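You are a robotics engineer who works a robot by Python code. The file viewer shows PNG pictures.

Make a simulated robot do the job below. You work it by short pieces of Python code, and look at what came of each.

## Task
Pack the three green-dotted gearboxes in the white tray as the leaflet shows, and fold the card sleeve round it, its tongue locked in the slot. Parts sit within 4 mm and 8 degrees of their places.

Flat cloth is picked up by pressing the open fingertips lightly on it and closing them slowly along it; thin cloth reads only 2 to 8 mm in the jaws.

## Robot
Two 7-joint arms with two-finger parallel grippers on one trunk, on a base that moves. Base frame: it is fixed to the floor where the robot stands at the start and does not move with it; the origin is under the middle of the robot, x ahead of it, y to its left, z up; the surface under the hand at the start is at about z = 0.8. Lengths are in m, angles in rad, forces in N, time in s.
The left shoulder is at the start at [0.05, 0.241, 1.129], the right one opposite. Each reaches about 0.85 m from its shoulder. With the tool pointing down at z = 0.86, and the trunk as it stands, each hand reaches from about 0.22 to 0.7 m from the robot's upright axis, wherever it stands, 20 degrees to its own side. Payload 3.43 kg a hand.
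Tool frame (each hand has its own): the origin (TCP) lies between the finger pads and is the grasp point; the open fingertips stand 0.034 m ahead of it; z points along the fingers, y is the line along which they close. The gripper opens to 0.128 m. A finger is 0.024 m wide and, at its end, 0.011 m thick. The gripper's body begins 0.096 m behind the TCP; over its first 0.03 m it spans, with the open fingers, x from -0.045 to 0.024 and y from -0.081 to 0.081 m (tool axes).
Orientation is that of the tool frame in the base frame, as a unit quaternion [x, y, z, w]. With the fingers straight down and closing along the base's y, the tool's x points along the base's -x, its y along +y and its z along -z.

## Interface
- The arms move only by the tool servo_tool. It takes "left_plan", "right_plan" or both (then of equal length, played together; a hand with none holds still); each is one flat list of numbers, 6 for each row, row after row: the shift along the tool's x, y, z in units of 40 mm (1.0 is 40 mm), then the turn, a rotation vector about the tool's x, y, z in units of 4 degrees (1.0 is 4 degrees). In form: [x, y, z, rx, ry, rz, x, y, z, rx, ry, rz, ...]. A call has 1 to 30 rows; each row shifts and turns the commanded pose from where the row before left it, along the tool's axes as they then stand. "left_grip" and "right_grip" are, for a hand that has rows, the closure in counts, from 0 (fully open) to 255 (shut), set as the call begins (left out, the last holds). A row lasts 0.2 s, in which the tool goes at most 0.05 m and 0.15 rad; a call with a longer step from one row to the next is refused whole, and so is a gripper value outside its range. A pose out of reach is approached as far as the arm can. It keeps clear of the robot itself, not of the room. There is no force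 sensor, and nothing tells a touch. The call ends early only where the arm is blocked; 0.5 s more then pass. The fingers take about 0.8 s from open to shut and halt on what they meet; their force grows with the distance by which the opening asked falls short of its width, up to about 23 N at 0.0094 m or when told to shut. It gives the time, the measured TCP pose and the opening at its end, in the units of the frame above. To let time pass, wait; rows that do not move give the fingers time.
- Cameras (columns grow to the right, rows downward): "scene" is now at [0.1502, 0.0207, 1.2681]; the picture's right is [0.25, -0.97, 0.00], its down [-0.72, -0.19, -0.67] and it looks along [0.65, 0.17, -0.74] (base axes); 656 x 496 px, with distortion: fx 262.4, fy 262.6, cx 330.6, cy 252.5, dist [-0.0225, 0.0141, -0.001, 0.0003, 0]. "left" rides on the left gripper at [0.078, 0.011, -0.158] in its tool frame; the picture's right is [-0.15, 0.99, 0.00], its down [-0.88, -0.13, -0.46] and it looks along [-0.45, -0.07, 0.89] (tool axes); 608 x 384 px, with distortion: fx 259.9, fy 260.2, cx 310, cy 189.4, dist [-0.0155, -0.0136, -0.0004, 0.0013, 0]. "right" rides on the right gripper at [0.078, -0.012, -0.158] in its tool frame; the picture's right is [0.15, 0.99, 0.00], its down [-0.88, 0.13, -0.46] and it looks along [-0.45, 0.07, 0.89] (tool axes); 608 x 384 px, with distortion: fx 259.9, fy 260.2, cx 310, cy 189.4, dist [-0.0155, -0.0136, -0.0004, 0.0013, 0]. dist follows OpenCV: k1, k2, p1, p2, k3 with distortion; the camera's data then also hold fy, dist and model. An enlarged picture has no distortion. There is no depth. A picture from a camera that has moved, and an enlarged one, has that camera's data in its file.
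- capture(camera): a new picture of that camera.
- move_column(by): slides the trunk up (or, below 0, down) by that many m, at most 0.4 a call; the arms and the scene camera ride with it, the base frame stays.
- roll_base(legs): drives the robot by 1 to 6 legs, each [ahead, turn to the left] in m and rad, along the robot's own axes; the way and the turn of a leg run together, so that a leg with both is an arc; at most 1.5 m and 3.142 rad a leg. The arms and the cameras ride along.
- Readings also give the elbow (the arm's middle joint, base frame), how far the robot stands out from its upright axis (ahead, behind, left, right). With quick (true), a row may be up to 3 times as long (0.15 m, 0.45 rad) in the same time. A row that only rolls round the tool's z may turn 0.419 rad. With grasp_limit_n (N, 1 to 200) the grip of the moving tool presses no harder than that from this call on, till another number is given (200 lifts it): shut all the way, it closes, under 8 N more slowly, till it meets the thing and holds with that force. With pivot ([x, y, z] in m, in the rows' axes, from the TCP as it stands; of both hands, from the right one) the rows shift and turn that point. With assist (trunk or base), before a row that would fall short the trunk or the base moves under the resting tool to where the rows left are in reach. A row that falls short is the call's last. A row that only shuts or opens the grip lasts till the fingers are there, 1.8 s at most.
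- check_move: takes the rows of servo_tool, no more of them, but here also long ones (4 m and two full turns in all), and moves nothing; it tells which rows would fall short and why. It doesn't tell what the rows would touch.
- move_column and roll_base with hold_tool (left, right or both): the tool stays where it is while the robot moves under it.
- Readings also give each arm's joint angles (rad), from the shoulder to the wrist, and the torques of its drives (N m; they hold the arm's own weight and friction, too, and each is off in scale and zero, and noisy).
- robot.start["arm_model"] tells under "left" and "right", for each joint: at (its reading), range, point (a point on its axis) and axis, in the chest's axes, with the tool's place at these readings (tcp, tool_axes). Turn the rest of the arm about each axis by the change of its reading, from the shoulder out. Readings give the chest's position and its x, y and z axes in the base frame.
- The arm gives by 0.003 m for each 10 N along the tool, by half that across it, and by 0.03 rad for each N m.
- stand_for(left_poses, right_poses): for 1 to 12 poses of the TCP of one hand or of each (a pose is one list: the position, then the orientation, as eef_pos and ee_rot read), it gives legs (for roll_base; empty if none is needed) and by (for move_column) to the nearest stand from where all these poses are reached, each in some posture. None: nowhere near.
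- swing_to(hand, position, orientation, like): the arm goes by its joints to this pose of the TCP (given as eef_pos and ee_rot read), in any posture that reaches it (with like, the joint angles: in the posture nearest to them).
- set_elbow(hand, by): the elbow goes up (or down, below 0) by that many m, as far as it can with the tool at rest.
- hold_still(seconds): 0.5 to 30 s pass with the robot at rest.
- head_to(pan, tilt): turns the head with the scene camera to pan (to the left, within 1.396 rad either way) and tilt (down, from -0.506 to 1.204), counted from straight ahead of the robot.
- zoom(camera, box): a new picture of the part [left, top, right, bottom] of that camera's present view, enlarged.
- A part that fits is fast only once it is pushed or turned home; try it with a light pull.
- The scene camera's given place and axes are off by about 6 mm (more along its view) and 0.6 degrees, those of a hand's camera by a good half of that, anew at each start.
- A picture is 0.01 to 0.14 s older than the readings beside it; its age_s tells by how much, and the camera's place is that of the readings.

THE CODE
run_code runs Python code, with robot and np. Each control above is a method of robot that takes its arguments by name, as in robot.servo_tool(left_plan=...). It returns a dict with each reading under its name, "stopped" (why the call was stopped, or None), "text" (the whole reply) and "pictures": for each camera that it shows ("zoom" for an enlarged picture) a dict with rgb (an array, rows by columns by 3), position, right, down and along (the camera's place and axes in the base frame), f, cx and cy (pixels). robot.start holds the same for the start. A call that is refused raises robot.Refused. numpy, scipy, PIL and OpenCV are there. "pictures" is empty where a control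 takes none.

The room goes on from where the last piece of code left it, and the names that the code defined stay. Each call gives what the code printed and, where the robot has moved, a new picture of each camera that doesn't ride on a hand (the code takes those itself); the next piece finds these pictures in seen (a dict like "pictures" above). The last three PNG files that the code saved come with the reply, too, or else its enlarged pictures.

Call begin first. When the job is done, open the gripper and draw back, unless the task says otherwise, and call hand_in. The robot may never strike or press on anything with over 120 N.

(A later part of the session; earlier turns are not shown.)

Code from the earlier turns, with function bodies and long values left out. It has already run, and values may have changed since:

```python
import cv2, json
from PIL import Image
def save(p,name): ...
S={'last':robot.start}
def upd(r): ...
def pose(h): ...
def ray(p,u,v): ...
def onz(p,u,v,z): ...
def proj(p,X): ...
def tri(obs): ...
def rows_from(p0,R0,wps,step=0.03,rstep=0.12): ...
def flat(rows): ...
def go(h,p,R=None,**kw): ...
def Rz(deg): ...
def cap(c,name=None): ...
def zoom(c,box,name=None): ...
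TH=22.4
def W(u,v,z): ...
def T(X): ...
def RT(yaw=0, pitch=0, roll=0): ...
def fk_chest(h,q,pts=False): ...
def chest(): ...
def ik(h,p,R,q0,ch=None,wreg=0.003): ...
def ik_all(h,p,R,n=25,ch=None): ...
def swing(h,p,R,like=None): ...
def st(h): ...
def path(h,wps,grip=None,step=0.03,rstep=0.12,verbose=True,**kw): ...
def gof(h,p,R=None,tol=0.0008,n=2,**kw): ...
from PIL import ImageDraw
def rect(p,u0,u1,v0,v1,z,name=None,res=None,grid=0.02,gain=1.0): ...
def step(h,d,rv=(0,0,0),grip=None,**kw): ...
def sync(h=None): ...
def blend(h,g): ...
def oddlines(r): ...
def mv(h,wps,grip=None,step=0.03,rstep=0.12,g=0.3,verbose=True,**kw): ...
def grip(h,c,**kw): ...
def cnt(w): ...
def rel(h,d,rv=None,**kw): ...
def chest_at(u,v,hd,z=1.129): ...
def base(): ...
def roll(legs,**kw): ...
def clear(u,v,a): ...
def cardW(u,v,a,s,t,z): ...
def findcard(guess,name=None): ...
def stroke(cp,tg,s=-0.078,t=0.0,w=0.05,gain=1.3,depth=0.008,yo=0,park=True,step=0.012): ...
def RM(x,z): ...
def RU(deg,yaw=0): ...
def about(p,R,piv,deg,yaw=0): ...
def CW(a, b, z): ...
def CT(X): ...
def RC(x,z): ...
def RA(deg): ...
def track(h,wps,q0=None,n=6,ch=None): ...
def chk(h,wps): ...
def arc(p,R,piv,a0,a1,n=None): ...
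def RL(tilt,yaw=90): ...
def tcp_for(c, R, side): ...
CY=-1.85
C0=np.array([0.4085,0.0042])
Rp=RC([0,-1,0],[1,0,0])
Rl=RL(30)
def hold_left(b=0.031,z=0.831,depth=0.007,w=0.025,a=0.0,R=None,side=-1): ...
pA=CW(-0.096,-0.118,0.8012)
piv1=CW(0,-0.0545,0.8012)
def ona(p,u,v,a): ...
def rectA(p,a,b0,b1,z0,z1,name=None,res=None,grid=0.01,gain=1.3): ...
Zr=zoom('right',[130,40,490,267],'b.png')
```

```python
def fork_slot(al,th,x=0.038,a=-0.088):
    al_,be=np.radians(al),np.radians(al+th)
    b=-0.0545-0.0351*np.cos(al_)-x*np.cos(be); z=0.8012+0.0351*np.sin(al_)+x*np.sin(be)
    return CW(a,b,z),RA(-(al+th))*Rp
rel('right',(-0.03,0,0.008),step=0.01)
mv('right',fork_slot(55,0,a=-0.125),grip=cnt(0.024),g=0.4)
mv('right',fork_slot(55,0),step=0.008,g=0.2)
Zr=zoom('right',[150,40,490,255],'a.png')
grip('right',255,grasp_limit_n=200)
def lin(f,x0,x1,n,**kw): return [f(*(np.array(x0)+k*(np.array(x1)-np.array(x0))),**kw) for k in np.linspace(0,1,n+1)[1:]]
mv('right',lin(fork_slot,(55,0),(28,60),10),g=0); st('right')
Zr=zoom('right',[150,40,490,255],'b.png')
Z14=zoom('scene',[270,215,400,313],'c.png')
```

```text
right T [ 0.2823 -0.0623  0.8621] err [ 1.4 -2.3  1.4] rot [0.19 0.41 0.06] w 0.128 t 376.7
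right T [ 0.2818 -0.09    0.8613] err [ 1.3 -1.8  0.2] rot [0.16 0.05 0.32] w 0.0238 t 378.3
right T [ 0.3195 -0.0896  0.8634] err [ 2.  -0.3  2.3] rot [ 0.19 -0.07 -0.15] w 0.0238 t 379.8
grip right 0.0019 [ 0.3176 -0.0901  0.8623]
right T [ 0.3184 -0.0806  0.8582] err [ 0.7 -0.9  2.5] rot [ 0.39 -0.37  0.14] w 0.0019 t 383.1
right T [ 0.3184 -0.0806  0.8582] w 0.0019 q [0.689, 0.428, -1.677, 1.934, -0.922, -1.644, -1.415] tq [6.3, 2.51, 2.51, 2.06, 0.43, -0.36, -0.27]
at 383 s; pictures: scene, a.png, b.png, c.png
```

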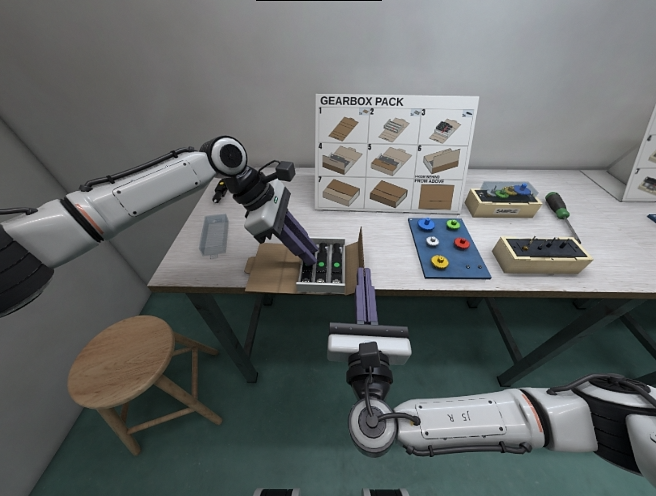

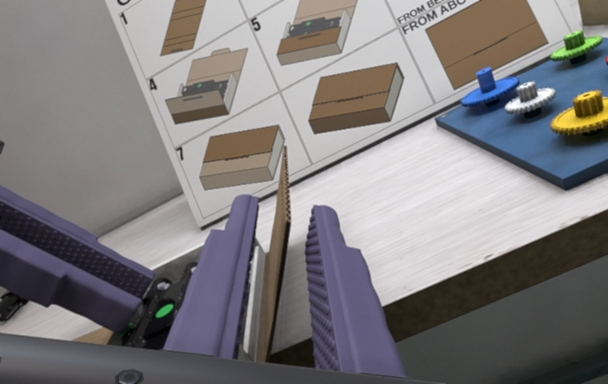

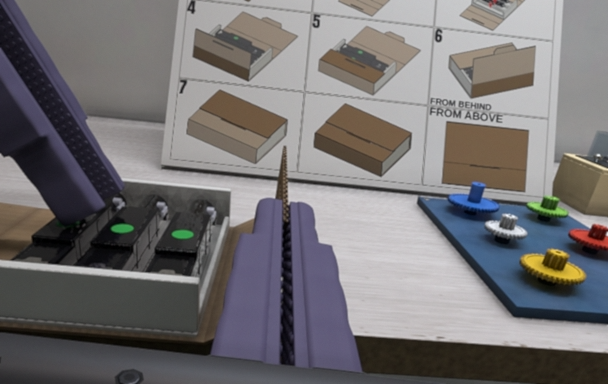

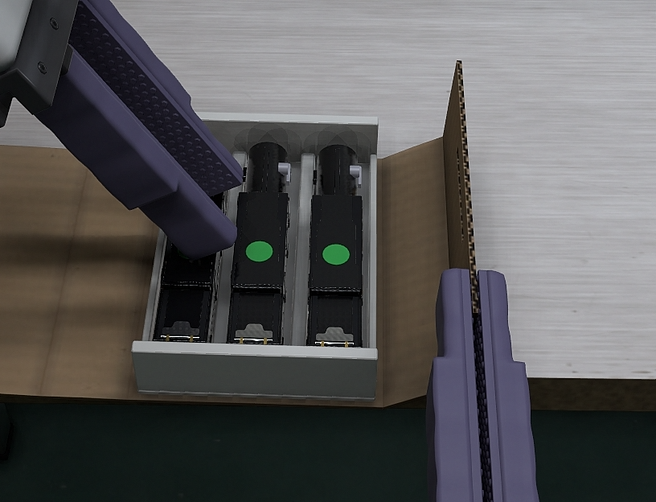

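```python
mv('right',lin(fork_slot,(28,60),(3,98),8),g=0); st('right')
Zr=zoom('right',[150,40,490,255],'a.png')
mv('right',lin(fork_slot,(3,98),(1,122),6),g=0); st('right'); st('left')
Zr=zoom('right',[150,40,490,255],'b.png')
Z14=zoom('scene',[270,215,400,313],'c.png')
```

```text
right T [ 0.317  -0.0741  0.8424] err [-0.9  1.1  2.1] rot [ 0.26 -0.46  0.04] w 0.0019 t 385.1
right T [ 0.317  -0.0741  0.8424] w 0.0019 q [0.703, 0.396, -1.723, 1.871, -0.915, -1.662, -1.593] tq [6.42, 0.59, 3.95, 1.97, -0.03, -0.17, -0.04]
right T [ 0.3192 -0.0592  0.8371] err [0.9 2.6 3.4] rot [ 0.26 -0.45  0.21] w 0.0019 t 386.6
right T [ 0.3192 -0.0592  0.8371] w 0.0019 q [0.764, 0.339, -1.799, 1.824, -0.859, -1.714, -1.932] tq [8.53, 1.54, 4.08, 0.78, 0.19, -0.63, -0.15]
left T [0.4116 0.0423 0.8658] w 0.0251 q [1.328, 0.454, -1.347, 1.199, 1.749, -1.271, 2.187] tq [9.23, -0.37, 1.41, 0.53, -0.61, 0.01, -0.02]
at 387 s; pictures: scene, a.png, b.png, c.png
```

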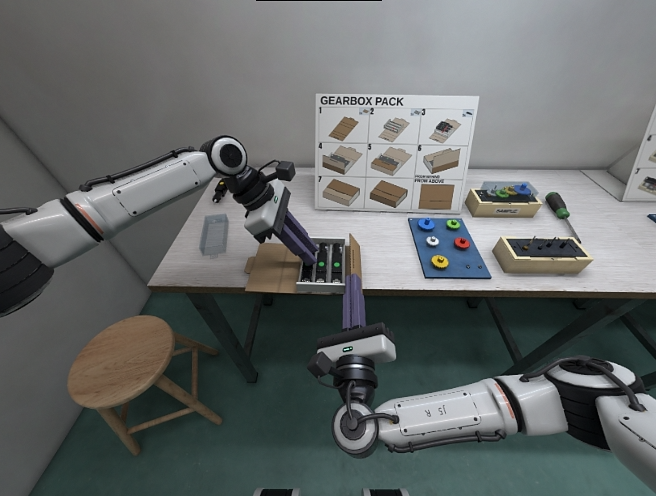

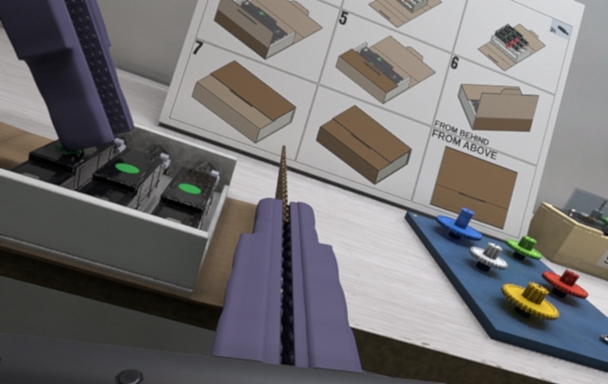

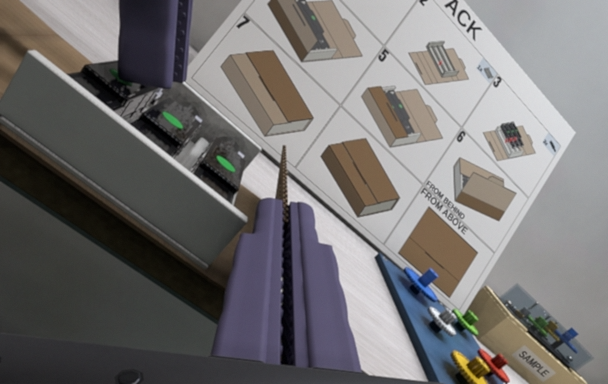

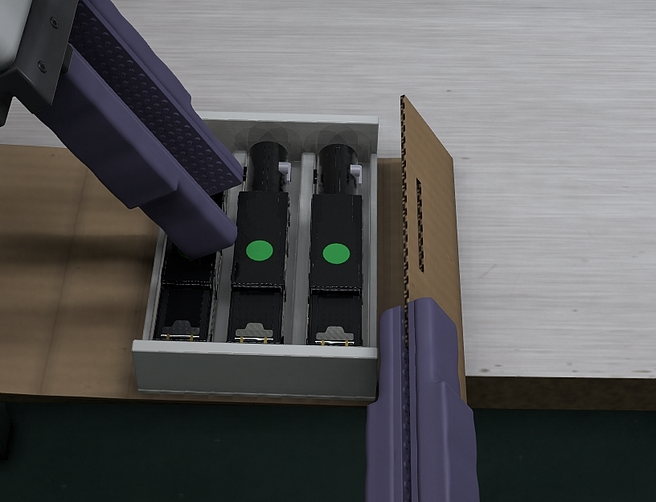

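```python
mv('right',lin(fork_slot,(1,122),(32,88),6),g=0)
grip('right',cnt(0.012))
rel('right',(-0.035,0,0),step=0.008)
Rv=RA(-90)*Rp
mv('right',(CW(-0.13,-0.05,0.80),Rv),grip=0,g=0.3)
Zr=zoom('right',[170,40,450,217],'b.png')
rectA(Zr,-0.068,-0.13,0.07,0.78,0.90,'a.png')
```

```text
right T [ 0.3188 -0.0579  0.8518] err [ 0.3  0.2 -0.9] rot [ 0.05 -0.2   0.16] w 0.0019 t 388.0
grip right 0.0121 [ 0.3203 -0.0568  0.8522]
right T [ 0.2829 -0.0593  0.8539] err [-0.6 -1.1  1.2] rot [ 0.01  0.28 -0.31] w 0.012 t 390.2
right T [ 0.2795 -0.0421  0.7999] err [ 2.6 -0.5 -0.1] rot [ 0.14 -0.11  0.15] w 0.1278 t 391.5
at 392 s; pictures: scene, b.png, a.png
```

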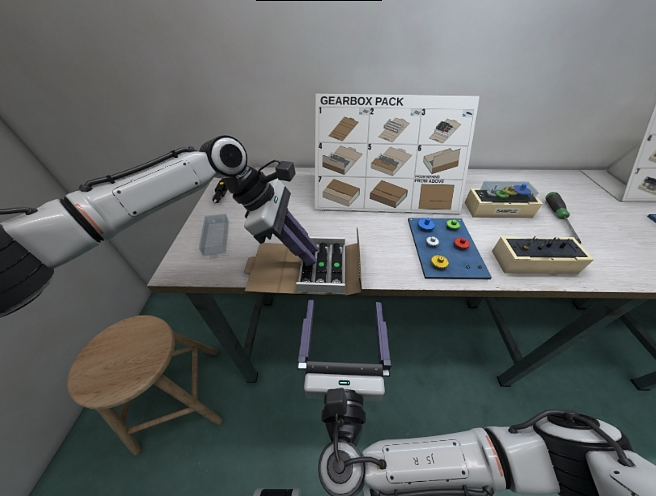

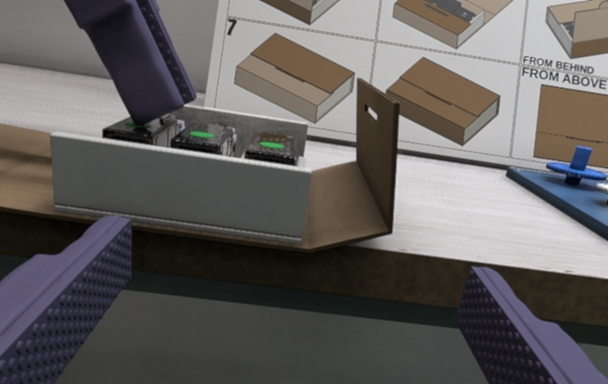

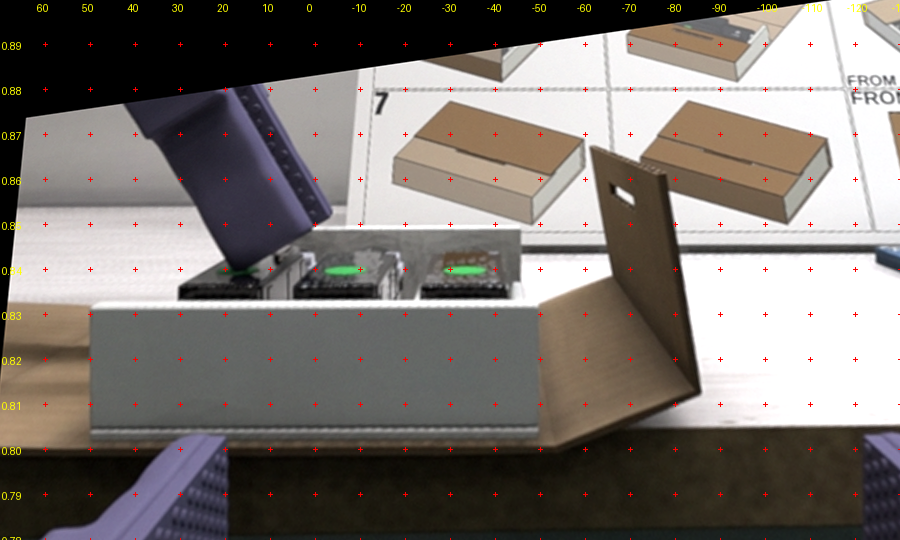

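```python
rel('left',(0,0,-0.003),step=0.003); print(S['last']['left_joint torques'])
mv('right',fork_slot(21,77.5,x=0.043,a=-0.125),grip=cnt(0.02),g=0.4)
mv('right',fork_slot(21,77.5,x=0.043),step=0.008,g=0.2)
Zr=zoom('right',[150,40,490,255],'a.png')
grip('right',255)
track('right',lin(fork_slot,(21,77.5),(88,67),3,x=0.043))
mv('right',lin(fork_slot,(21,77.5),(60,82),8,x=0.043),g=0); st('right')
mv('right',lin(fork_slot,(60,82),(86,68),6,x=0.043),g=0); st('right'); st('left')
Zr=zoom('right',[150,40,490,255],'b.png')
Z14=zoom('scene',[270,215,400,313],'c.png')
```

```text
left T [0.4117 0.0423 0.8657] err [ 1.9 -0.9 10.7] rot [-0.53 -0.16 -0.16] w 0.0251 t 392.1
[6.69, -0.35, 0.26, -0.42, -1.45, 0.14, -0.16]
right T [ 0.2779 -0.0739  0.8569] err [-3.  -1.2  0.6] rot [-0.04  0.15  0.03] w 0.0202 t 393.5
right T [ 0.3181 -0.0724  0.8563] err [ 0.2  1.4 -0. ] rot [-0.04  0.15  0.03] w 0.0202 t 395.0
grip right 0.002 [ 0.3181 -0.0723  0.8563]
  e 0.000 m 0.32 [ 0.71  0.34 -1.68  1.89 -0.89 -1.68 -1.97] elbow [ 0.24 -0.33 -0.23]
  e 0.000 m 0.27 [ 0.77  0.26 -1.74  1.83 -0.84 -1.73 -2.27] elbow [ 0.26 -0.3  -0.22]
  e 0.000 m 0.24 [ 0.81  0.18 -1.8   1.75 -0.78 -1.77 -2.55] elbow [ 0.27 -0.28 -0.22]
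right T [ 0.32   -0.0324  0.8568] err [ 0.7 -1.3 -1.3] rot [-0.1   0.   -0.14] w 0.002 t 397.8
right T [ 0.32   -0.0324  0.8568] w 0.002 q [0.777, 0.255, -1.758, 1.817, -0.826, -1.738, -2.347] tq [9.97, -2.22, 4.78, 3.39, -1.61, 0.09, -0.08]
right T [ 0.3206 -0.0127  0.8539] err [ 0.7 -1.5 -1.2] rot [-0.07 -0.09 -0.12] w 0.002 t 399.5
right T [ 0.3206 -0.0127  0.8539] w 0.002 q [0.803, 0.187, -1.789, 1.758, -0.789, -1.765, -2.536] tq [10.89, -3.87, 4.92, 3.03, -1.71, 0.16, -0.06]
left T [0.4117 0.0422 0.8657] w 0.0251 q [1.326, 0.452, -1.344, 1.194, 1.752, -1.272, 2.18] tq [7.1, 0.01, 0.04, -0.7, -1.49, 0.31, -0.04]
at 399 s; pictures: scene, a.png, b.png, c.png
```

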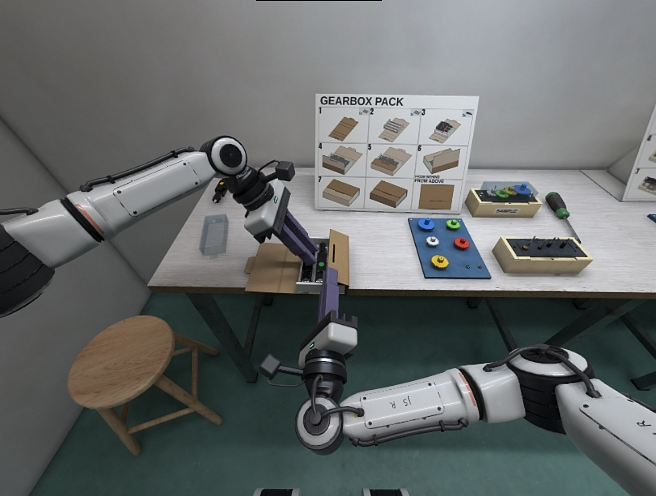

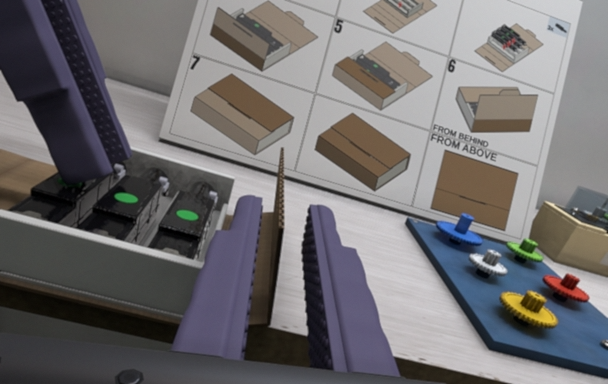

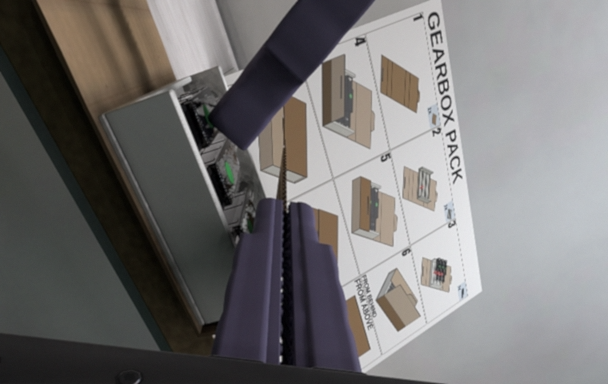

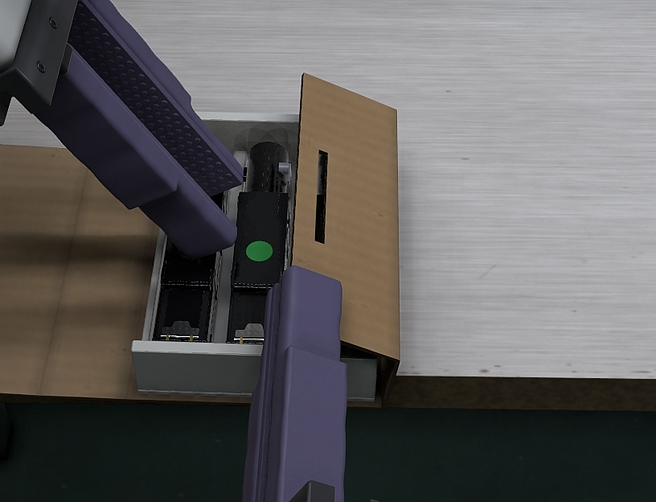

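```python
mv('right',lin(fork_slot,(86,68),(93,64),2,x=0.043),g=0); st('right')
upd(robot.hold_still(seconds=6)); st('right')
mv('right',lin(fork_slot,(93,64),(60,75),6,x=0.043),g=0); st('right')
grip('right',cnt(0.012))
rel('right',(-0.035,0,0),step=0.008)
mv('right',(CW(-0.13,-0.05,0.80),Rv),grip=0,g=0.3)
Zr=zoom('right',[170,30,450,207],'b.png')
rectA(Zr,-0.068,-0.13,0.07,0.78,0.90,'a.png')
```

```text
right T [ 0.32   -0.0075  0.8536] err [-0.1 -1.5  0.5] rot [-0.14  0.26  0.01] w 0.002 t 400.3
right T [ 0.32   -0.0075  0.8536] w 0.002 q [0.808, 0.168, -1.796, 1.738, -0.777, -1.77, -2.581] tq [9.99, -3.58, 4.71, 2.86, -1.65, 0.27, -0.05]
right T [ 0.32   -0.0073  0.8533] w 0.002 q [0.806, 0.166, -1.798, 1.735, -0.778, -1.77, -2.583] tq [10.16, -3.01, 5.05, 3.35, -1.5, 0.33, -0.02]
right T [ 0.3193 -0.0338  0.8618] err [ 0.1  0.8 -0.2] rot [0.37 0.39 0.17] w 0.002 t 408.0
right T [ 0.3193 -0.0338  0.8618] w 0.002 q [0.766, 0.272, -1.733, 1.847, -0.831, -1.728, -2.246] tq [9.45, 0.21, 5.45, 2.72, -1.63, -0.61, -0.08]
grip right 0.0119 [ 0.3198 -0.0353  0.8624]
right T [ 0.2851 -0.0322  0.8628] err [0.9 2.4 0.8] rot [0.03 0.25 0.06] w 0.0119 t 410.8
right T [ 0.2774 -0.0409  0.7998] err [ 0.4  0.7 -0.2] rot [ 0.19  0.12 -0.03] w 0.1281 t 412.6
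at 413 s; pictures: scene, b.png, a.png
```

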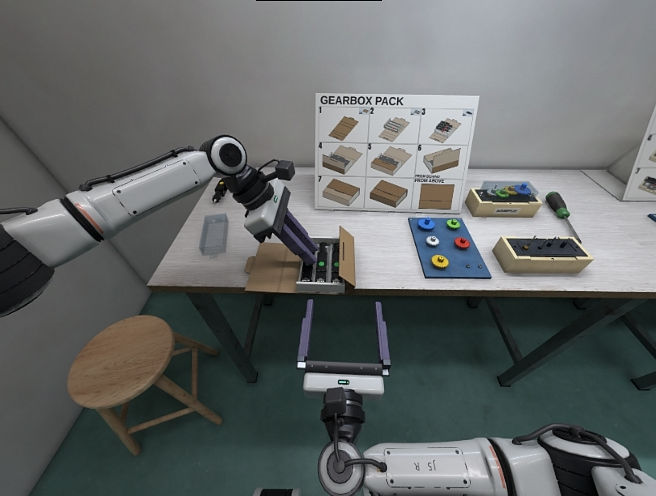

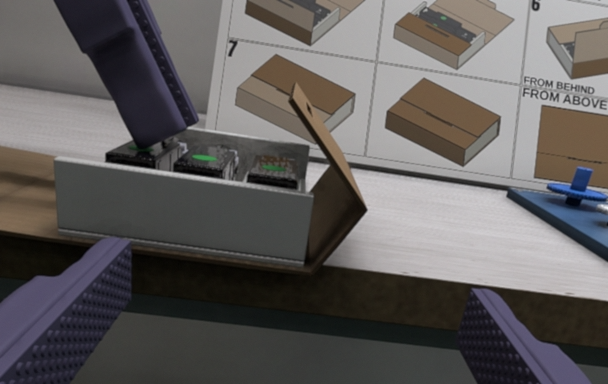

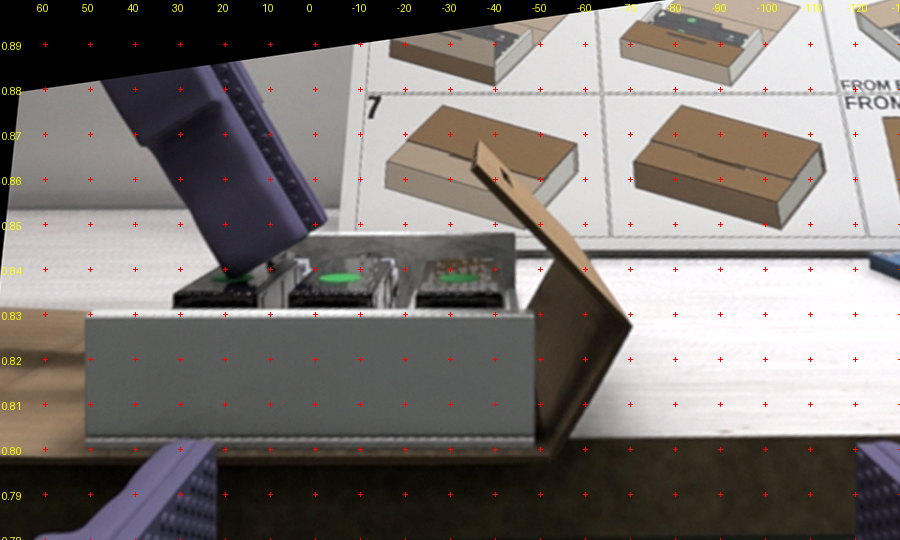

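```python
def vblock(h,Eb,Ez,t,w,a=0.0,pitch=0):
    s=1 if h=='right' else -1
    R=RA(s*t)*RT(CY,pitch)
    tr=np.radians(t); e=np.array([0,s*np.cos(tr),np.sin(tr)])
    c=np.array([a,Eb,Ez])+e*w/2
    return CW(*c)-R.apply([0,0,0.034]),R
mv('right',[(CW(-0.125,-0.17,0.86),Rp),(CW(-0.09,-0.22,0.92),Rp),(CW(-0.04,-0.25,0.97),Rp)],grip=cnt(0.08)); st('right')
tg=vblock('right',-0.20,0.92,30,0.08)
print([(float(o[0]),o[1]) for o in ik_all('right',*tg,14)[:5]])
print([(float(o[0]),o[1]) for o in ik_all('right',*vblock('right',-0.0553,0.826,30,0.022),14)[:5]])
```

```text
right T [ 0.3577 -0.2462  0.9703] err [-2.8 -1.8  0.3] rot [-0.18  0.27 -0.04] w 0.0798 t 417.0
right T [ 0.3577 -0.2462  0.9703] w 0.0798 q [0.569, 1.014, -1.147, 2.342, -0.66, -1.257, -0.007] tq [7.28, 5.88, 5.27, 2.62, -1.22, -0.13, -0.01]
[(0.51, array([ 1.43,  0.7 , -1.2 ,  1.34, -1.33,  1.5 , -2.47])), (0.41, array([ 1.32,  0.66, -1.  ,  1.34, -1.45,  1.59, -2.45])), (0.37, array([ 1.28,  0.64, -0.92,  1.34, -1.5 ,  1.64, -2.45])), (0.36, array([ 1.27,  0.63, -0.9 ,  1.34,  1.62, -1.65,  0.69])), (0.22, array([ 1.16,  0.54, -0.67,  1.34,  1.46, -1.78,  0.69]))]
[(0.62, array([ 1.33,  0.46, -1.38,  1.27, -1.43,  1.21, -2.38])), (0.61, array([ 1.41,  0.47, -1.51,  1.27, -1.33,  1.14, -2.39])), (0.28, array([ 1.84,  0.33, -2.28,  1.27, -0.56,  0.78, -2.7 ])), (0.13, array([ 1.91,  0.26, -2.44,  1.27, -0.33,  0.74, -2.83])), (0.02, array([ 0.81, -0.27,  0.11,  1.27,  0.28, -1.99,  0.28]))]
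at 417 s; pictures: scene
```

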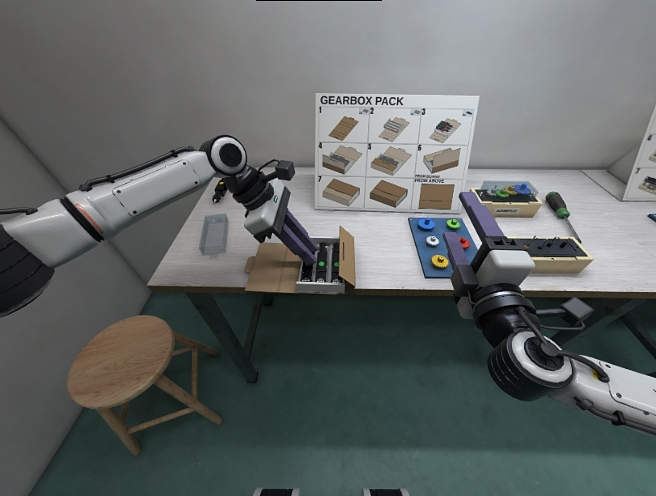

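```python
swing('right',*vblock('right',-0.26,0.94,30,0.08,a=-0.03),like=[1.45,0.8,-1.25,1.5,-1.3,1.5,-2.45]); sync('right')
mv('right',vblock('right',-0.115,0.86,30,0.08),g=0.5)
mv('right',vblock('right',-0.090,0.819,30,0.08),step=0.012,g=0.4); st('right')
Zr=zoom('right',[150,40,490,255],'b.png')
Z14=zoom('scene',[270,215,400,313],'c.png')
```

```text
right swung T [ 0.3708 -0.2371  0.9886] err [ 0.1405  0.0172 -0.8449] [0.04 0.05 0.22] [1.429, 0.887, -1.162, 1.457, -1.262, 1.553, -2.506]
right T [ 0.4051 -0.0931  0.9098] err [-0.3  0.   0.4] rot [0.09 0.17 0.14] w 0.0798 t 422.8
right T [ 0.4048 -0.0681  0.8687] err [-1.4  0.   0.3] rot [0.06 0.03 0.22] w 0.0798 t 424.2
right T [ 0.4048 -0.0681  0.8687] w 0.0798 q [1.285, 0.473, -1.288, 1.285, -1.482, 1.265, -2.381] tq [15.42, 2.58, 6.51, 0.94, 0.31, -0.63, 0.06]
at 424 s; pictures: scene, b.png, c.png
```

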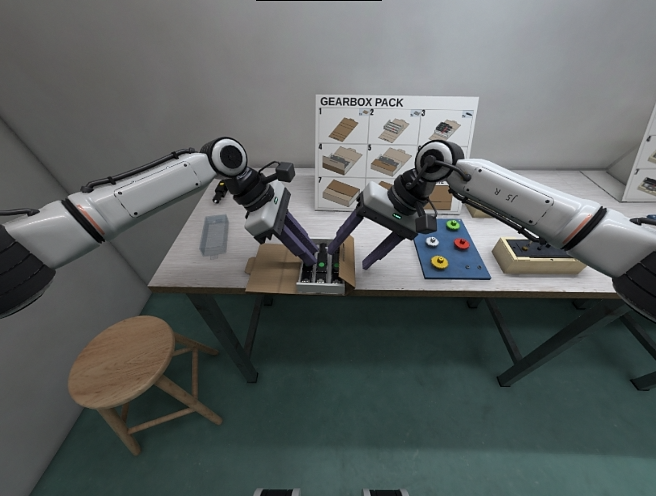

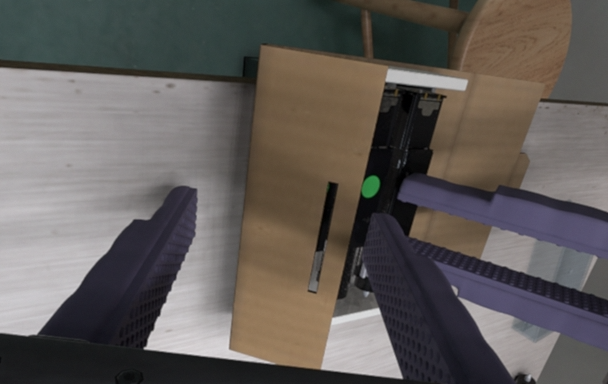

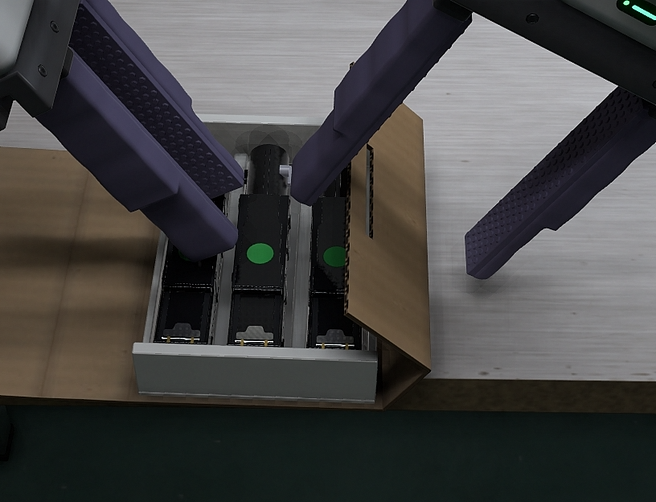

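```python
mv('right',vblock('right',-0.0645,0.821,30,0.08),step=0.005,g=0)
grip('right',cnt(0.06))
Z14=zoom('scene',[270,215,400,313],'a.png')
for w in [0.052,0.044,0.036,0.030]:
    mv('right',vblock('right',-0.0558,0.826,30,w),g=0,verbose=False); grip('right',cnt(w))
st('right')
Zr=zoom('right',[150,40,490,255],'b.png')
Z14=zoom('scene',[270,215,400,313],'c.png')
```

```text
right T [ 0.4075 -0.0425  0.8701] err [ 0.5  0.2 -0.3] rot [-0.32 -0.02 -0.17] w 0.0799 t 425.7
grip right 0.0606 [ 0.4071 -0.0426  0.8688]
grip right 0.0542 [ 0.4072 -0.0454  0.8675]
grip right 0.0514 [ 0.408  -0.0529  0.8661]
grip right 0.05 [ 0.4084 -0.057   0.8652]
grip right 0.0497 [ 0.4064 -0.0569  0.863 ]
right T [ 0.4064 -0.0569  0.863 ] w 0.0497 q [1.285, 0.438, -1.3, 1.265, -1.504, 1.253, -2.363] tq [15.38, -0.26, 7.17, 1.11, 0.68, -1.81, -0.08]
at 432 s; pictures: scene, a.png, b.png, c.png
```

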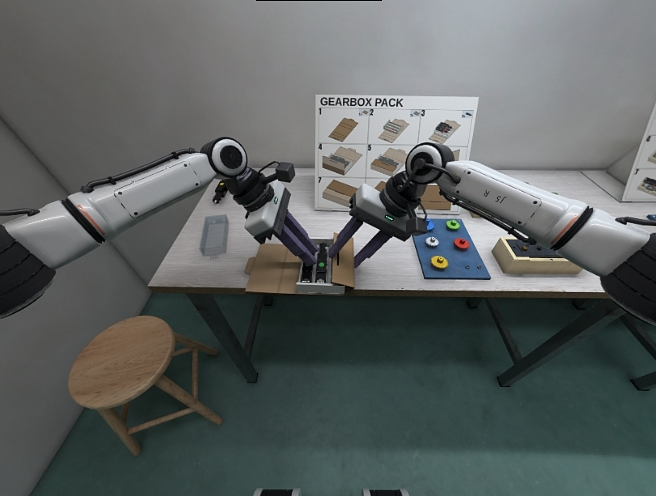

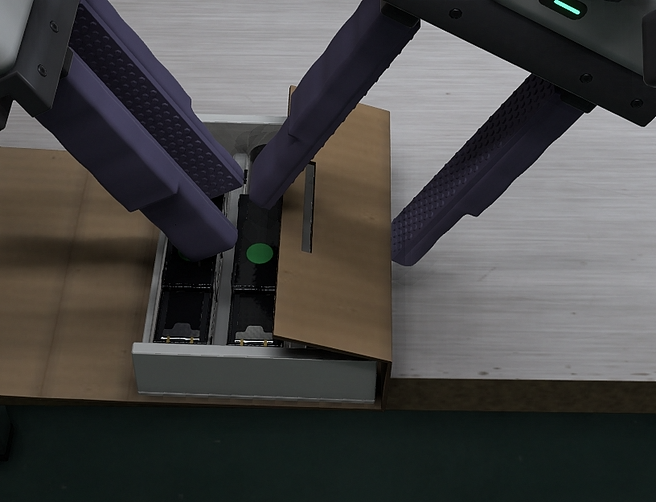

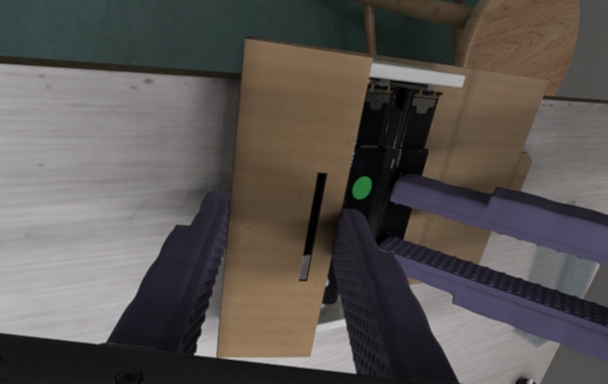

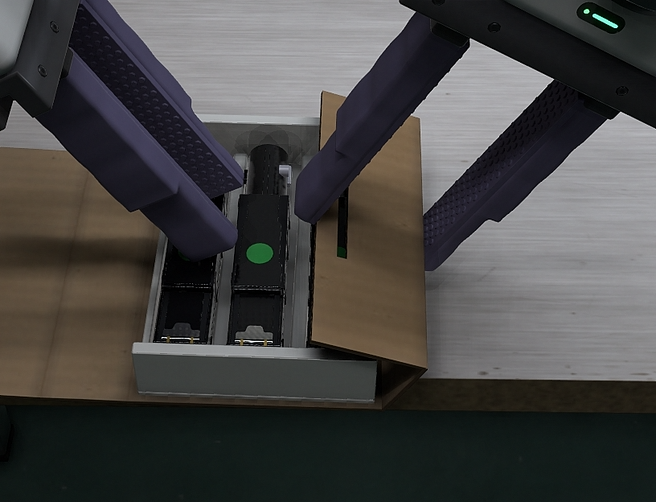

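```python
mv('right',vblock('right',-0.078,0.820,30,0.065),g=0,step=0.004); grip('right',cnt(0.07))
mv('right',vblock('right',-0.080,0.818,43,0.07),g=0.3,step=0.004,rstep=0.04)
mv('right',vblock('right',-0.0555,0.822,43,0.07),g=0,step=0.005); st('right')
Z14=zoom('scene',[270,215,400,313],'a.png')
for w in [0.060,0.050,0.042]:
    mv('right',vblock('right',-0.0555,0.822,43,w),g=0,verbose=False); r=grip('right',cnt(w))
    if r['right_grip_width']>w+0.003: break
st('right')
Zr=zoom('right',[150,40,490,255],'b.png')
Z14=zoom('scene',[270,215,400,313],'c.png')
```

```text
right T [ 0.4084 -0.0581  0.8626] err [ 2.   4.5 -3.1] rot [ 0.59 -0.25 -0.07] w 0.0492 t 432.4
grip right 0.0693 [ 0.4089 -0.0618  0.8658]
right T [ 0.4066 -0.0749  0.8665] err [ 0.6 -1.6 -0.2] rot [-0.08 -0.44 -0.55] w 0.0693 t 435.1
right T [ 0.4081 -0.0514  0.8701] err [ 1.3 -2.5 -0.6] rot [-0.56 -0.27 -0.41] w 0.0699 t 436.6
right T [ 0.4081 -0.0514  0.8701] w 0.0699 q [1.173, 0.504, -1.192, 1.288, -1.384, 1.145, -2.498] tq [16.03, 0.95, 7.07, 1.44, 0.71, -1.25, 0.02]
grip right 0.0609 [ 0.4088 -0.0546  0.8663]
grip right 0.0511 [ 0.4077 -0.0582  0.8625]
grip right 0.0426 [ 0.4086 -0.0596  0.8605]
right T [ 0.4086 -0.0596  0.8605] w 0.0426 q [1.157, 0.513, -1.189, 1.272, -1.377, 1.147, -2.531] tq [16.28, 0.03, 7.09, 1.9, 1.16, -1.03, -0.01]
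at 441 s; pictures: scene, a.png, b.png, c.png
```

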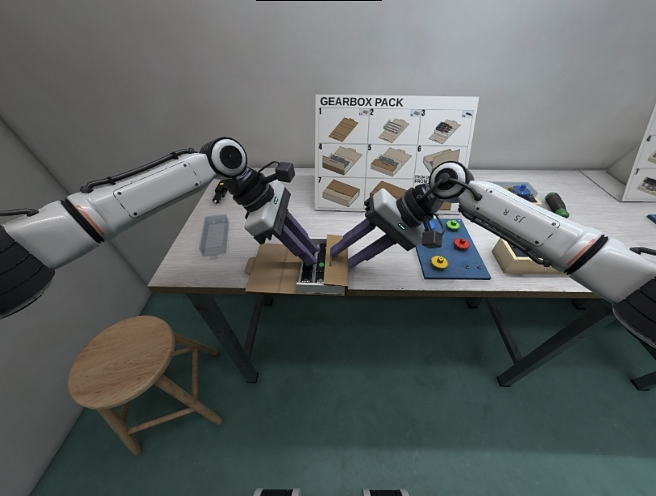

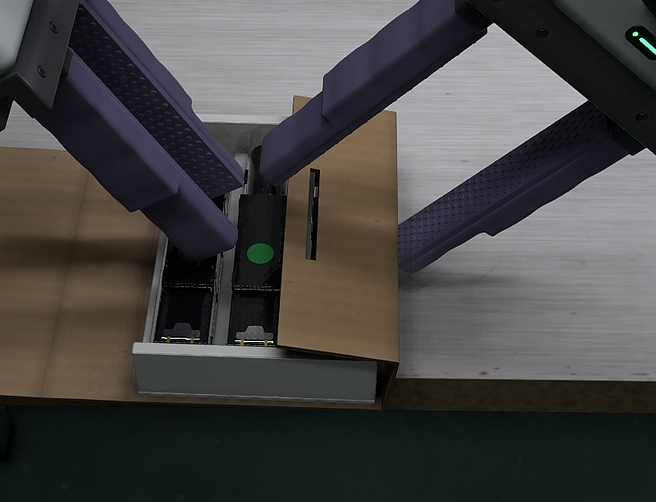

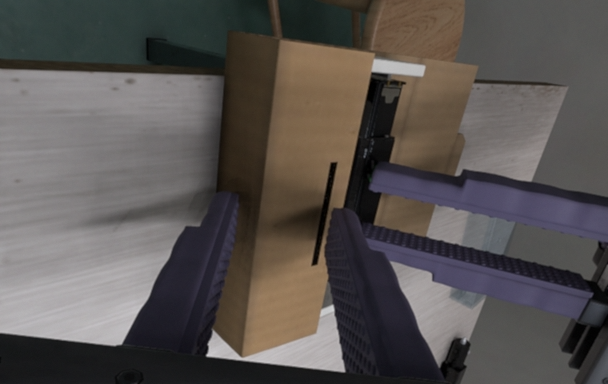

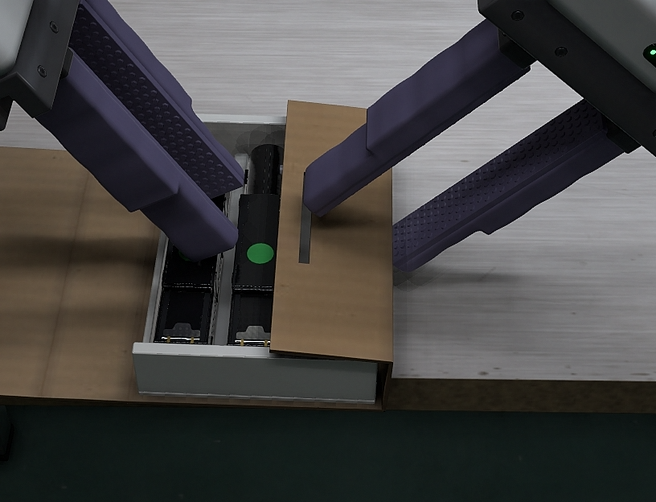

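```python
for w in [0.035,0.028,0.023]:
    mv('right',vblock('right',-0.0535,0.822,43,w),g=0,verbose=False); r=grip('right',cnt(w))
    if r['right_grip_width']>w+0.004: break
st('right')
Z14=zoom('scene',[270,215,400,313],'a.png')
mv('right',vblock('right',-0.053,0.812,43,0.023),g=0,step=0.003); st('right')
Zr=zoom('right',[150,40,490,255],'b.png')
Z14=zoom('scene',[270,215,400,313],'c.png')
```

```text
grip right 0.0361 [ 0.4072 -0.0601  0.8585]
grip right 0.0292 [ 0.4078 -0.0627  0.8566]
grip right 0.0239 [ 0.4068 -0.0656  0.8539]
right T [ 0.4068 -0.0656  0.8539] w 0.0239 q [1.145, 0.524, -1.187, 1.271, -1.372, 1.145, -2.552] tq [16.24, 0.42, 6.82, 2.1, 1.23, -0.94, 0.03]
right T [ 0.4077 -0.0648  0.853 ] err [ 1.3 -1.3  8.3] rot [ 0.01 -0.26 -0.09] w 0.0244 t 446.6
right T [ 0.4077 -0.0648  0.853 ] w 0.0244 q [1.134, 0.522, -1.18, 1.26, -1.365, 1.14, -2.571] tq [9.87, 1.16, 3.25, -0.37, -0.43, -0.8, -0.05]
at 447 s; pictures: scene, a.png, b.png, c.png
```

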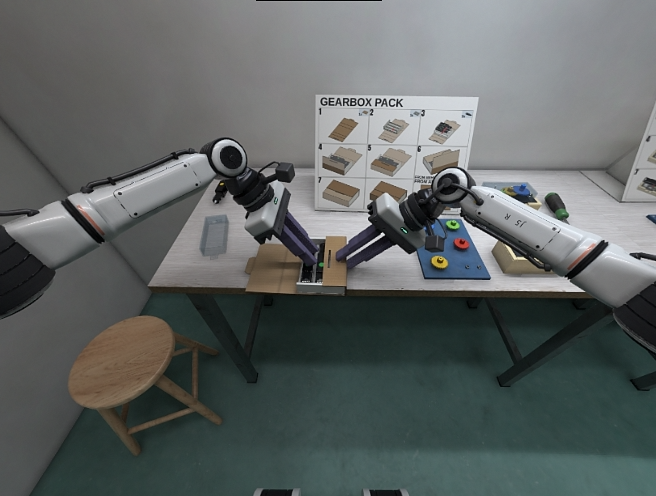

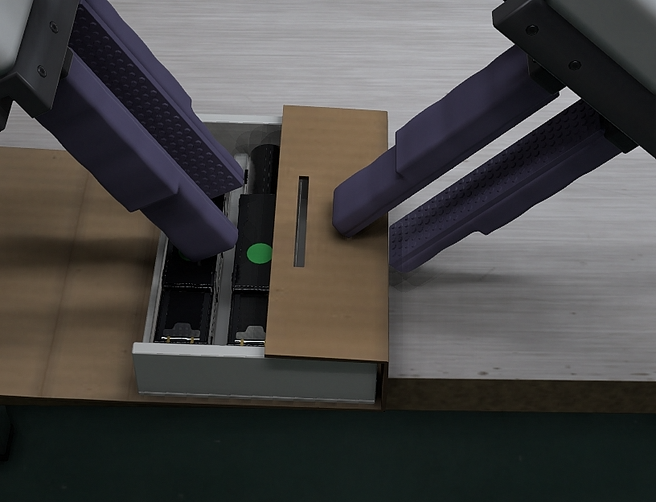

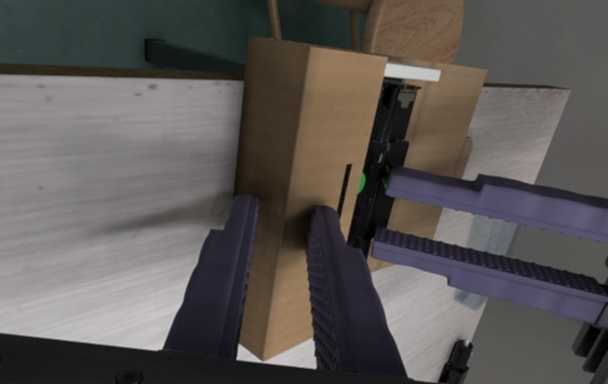

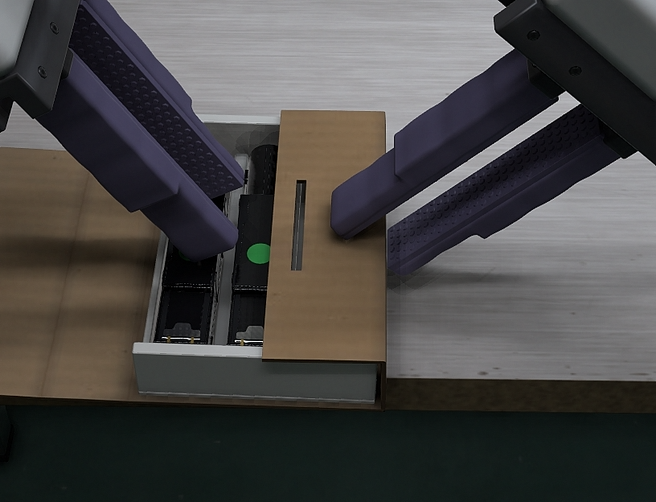

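```python
rel('left',(0,0.002,0.02),step=0.005); blend('left',0.5)
mv('left',[(CW(-0.01,0.10,0.94),Rl),(CW(-0.04,0.25,0.99),RL(20,60))]); st('left')
Rq=RC([0,1,0],[1,0,0])
swing('left',CW(-0.04,0.25,0.97),Rq,like=[0.7,1.0,-1.3,2.3,-0.69,-1.3,0.16]); sync('left')
Z14=zoom('scene',[235,205,410,337],'c.png')
```

```text
left T [0.4108 0.0441 0.8753] err [ 1.  -1.2  0.3] rot [-0.1  -0.15 -0.09] w 0.0248 t 448.6
left T [0.3788 0.2567 0.9894] err [ 2.2  1.4 -0.6] rot [-0.07 -0.35 -0.04] w 0.0248 t 450.9
left T [0.3788 0.2567 0.9894] w 0.0248 q [1.491, 0.855, -1.201, 1.344, 1.765, -1.696, 1.532] tq [14.27, 0.07, 5.86, 0.09, 0.27, 0.08, 0.08]
left swung T [0.3761 0.2551 0.9704] err [-0.3657 -0.4009  0.4   ] [-0.22  0.25  0.25] [0.738, 1.211, -1.312, 2.244, -0.689, -1.037, 0.265]
at 455 s; pictures: scene, c.png
```

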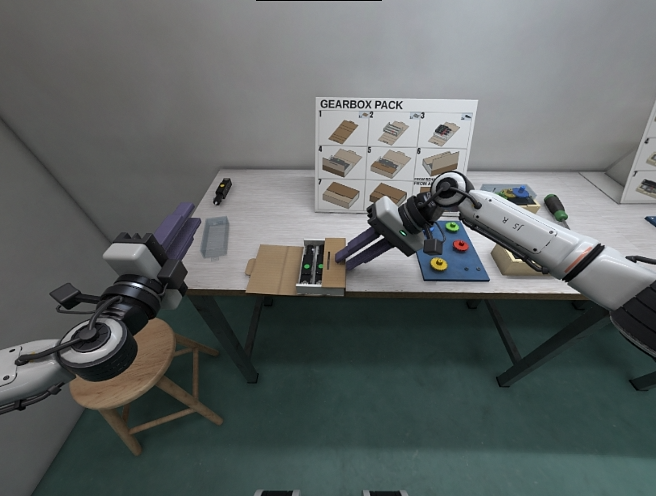

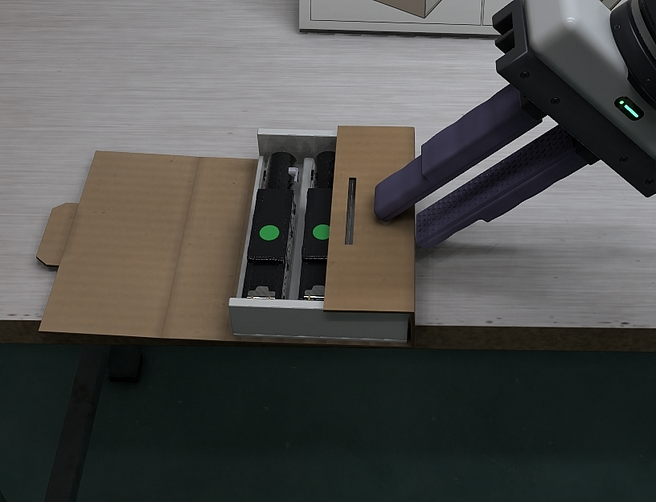

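```python
def fork_t(al,th,x=0.040,a=-0.088):
    al_,be=np.radians(al),np.radians(al+th)
    b=0.0545+0.0385*np.cos(al_)+x*np.cos(be); z=0.8012+0.0385*np.sin(al_)+x*np.sin(be)
    return CW(a,b,z),RA(al+th)*Rq
wps=[(CW(-0.09,0.2,0.90),Rq),(CW(-0.125,0.16,0.86),Rq),fork_t(0,0,a=-0.125)]
track('left',wps); chk('left',wps)
mv('left',wps,grip=cnt(0.024),g=0.5)
mv('left',wps[-1],g=0.4)
mv('left',fork_t(0,0,a=-0.0985),step=0.006,g=0.1); st('left')
Zl=zoom('left',[200,90,420,229],'b.png')
Z14=zoom('scene',[225,235,335,318],'c.png')
```

```text
e 0.000 m 0.26 [ 0.56  1.05 -1.43  2.22 -0.96 -1.23  0.29] elbow [ 0.14  0.5  -0.14]
  e 0.000 m 0.30 [ 0.46  0.9  -1.51  2.15 -1.11 -1.35  0.27] elbow [ 0.14  0.47 -0.19]
  e 0.000 m 0.39 [ 0.41  0.75 -1.55  1.93 -1.19 -1.36  0.35] elbow [ 0.15  0.44 -0.22]
6 every row is in reach
left T [0.2876 0.1415 0.8001] err [-0.2  0.3 -1.1] rot [ 0.02 -0.47 -0.38] w 0.0248 t 457.2
left T [0.289  0.1432 0.8008] err [ 1.1  2.  -0.4] rot [-0.11  0.02  0.3 ] w 0.0248 t 457.7
left T [0.3147 0.1406 0.8004] err [ 0.4  0.3 -0.8] rot [-0.14 -0.09  0.32] w 0.0248 t 459.0
left T [0.3147 0.1406 0.8004] w 0.0248 q [0.461, 0.737, -1.522, 1.908, -1.134, -1.318, 0.346] tq [7.19, 2.4, 3.99, 4.33, -1.0, -0.34, -0.03]
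at 459 s; pictures: scene, b.png, c.png
```

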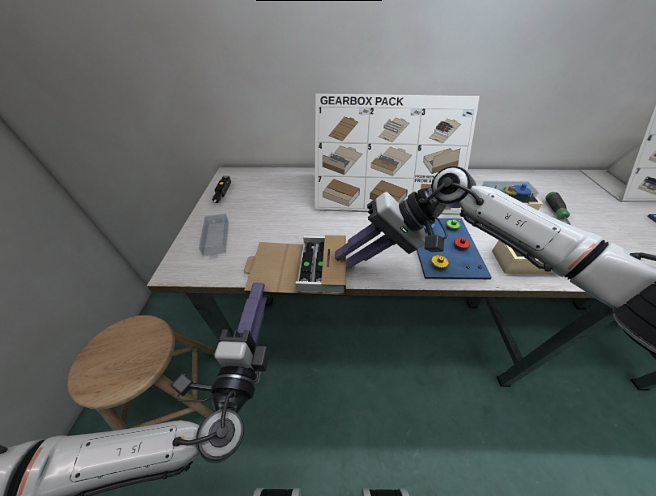

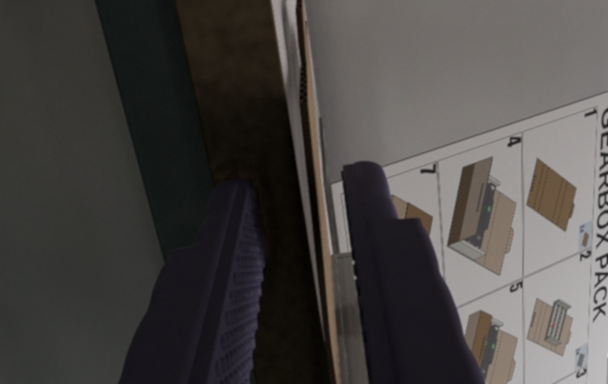

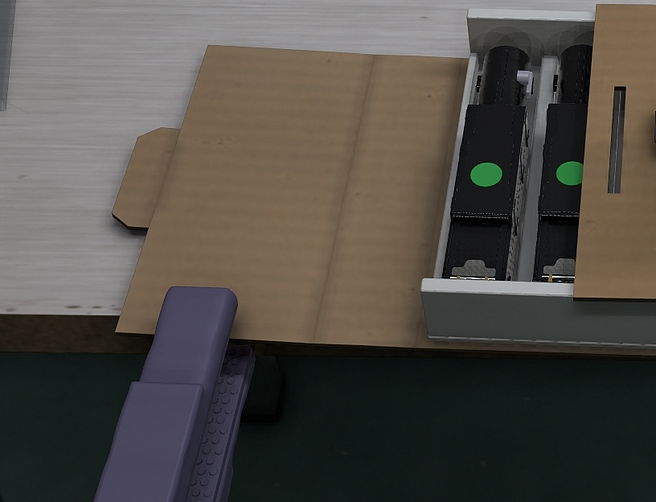

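```python
grip('left',cnt(0.004),grasp_limit_n=200)
mv('left',lin(fork_t,(0,0),(20,0),4,a=-0.0985),g=0)
grip('left',cnt(0.008))
mv('left',fork_t(20,0,a=-0.089),step=0.004,g=0)
grip('left',cnt(0.003))
Z14=zoom('scene',[225,205,375,318],'a.png')
mv('left',lin(fork_t,(20,0),(91,0),14,a=-0.089),g=0); st('left'); st('right')
Zl=zoom('left',[120,0,520,252],'b.png')
Z14=zoom('scene',[235,190,385,303],'c.png')
```

```text
grip left 0.0034 [0.3149 0.1409 0.8001]
left T [0.315  0.1362 0.8259] err [ 0.8  0.7 -2.1] rot [ 0.48  0.21 -0.08] w 0.0038 t 461.0
grip left 0.0081 [0.3152 0.1363 0.8257]
left T [0.3234 0.1361 0.8264] err [-0.3  0.9 -1.6] rot [ 0.34  0.13 -0.1 ] w 0.0081 t 462.9
grip left 0.0031 [0.3242 0.1358 0.8265]
left T [0.3216 0.0615 0.8788] err [ 0.3  1.3 -0.9] rot [ 0.26  0.09 -0.11] w 0.0034 t 467.0
left T [0.3216 0.0615 0.8788] w 0.0034 q [0.747, 0.539, -1.686, 2.046, -0.88, -1.564, -1.48] tq [9.01, -1.19, 5.03, 4.47, -1.69, 0.26, 0.01]
right T [ 0.4097 -0.0633  0.8514] w 0.025 q [1.134, 0.522, -1.178, 1.26, -1.36, 1.134, -2.574] tq [9.89, 2.78, 2.8, 0.31, -0.76, 0.24, 0.05]
at 467 s; pictures: scene, a.png, b.png, c.png
```

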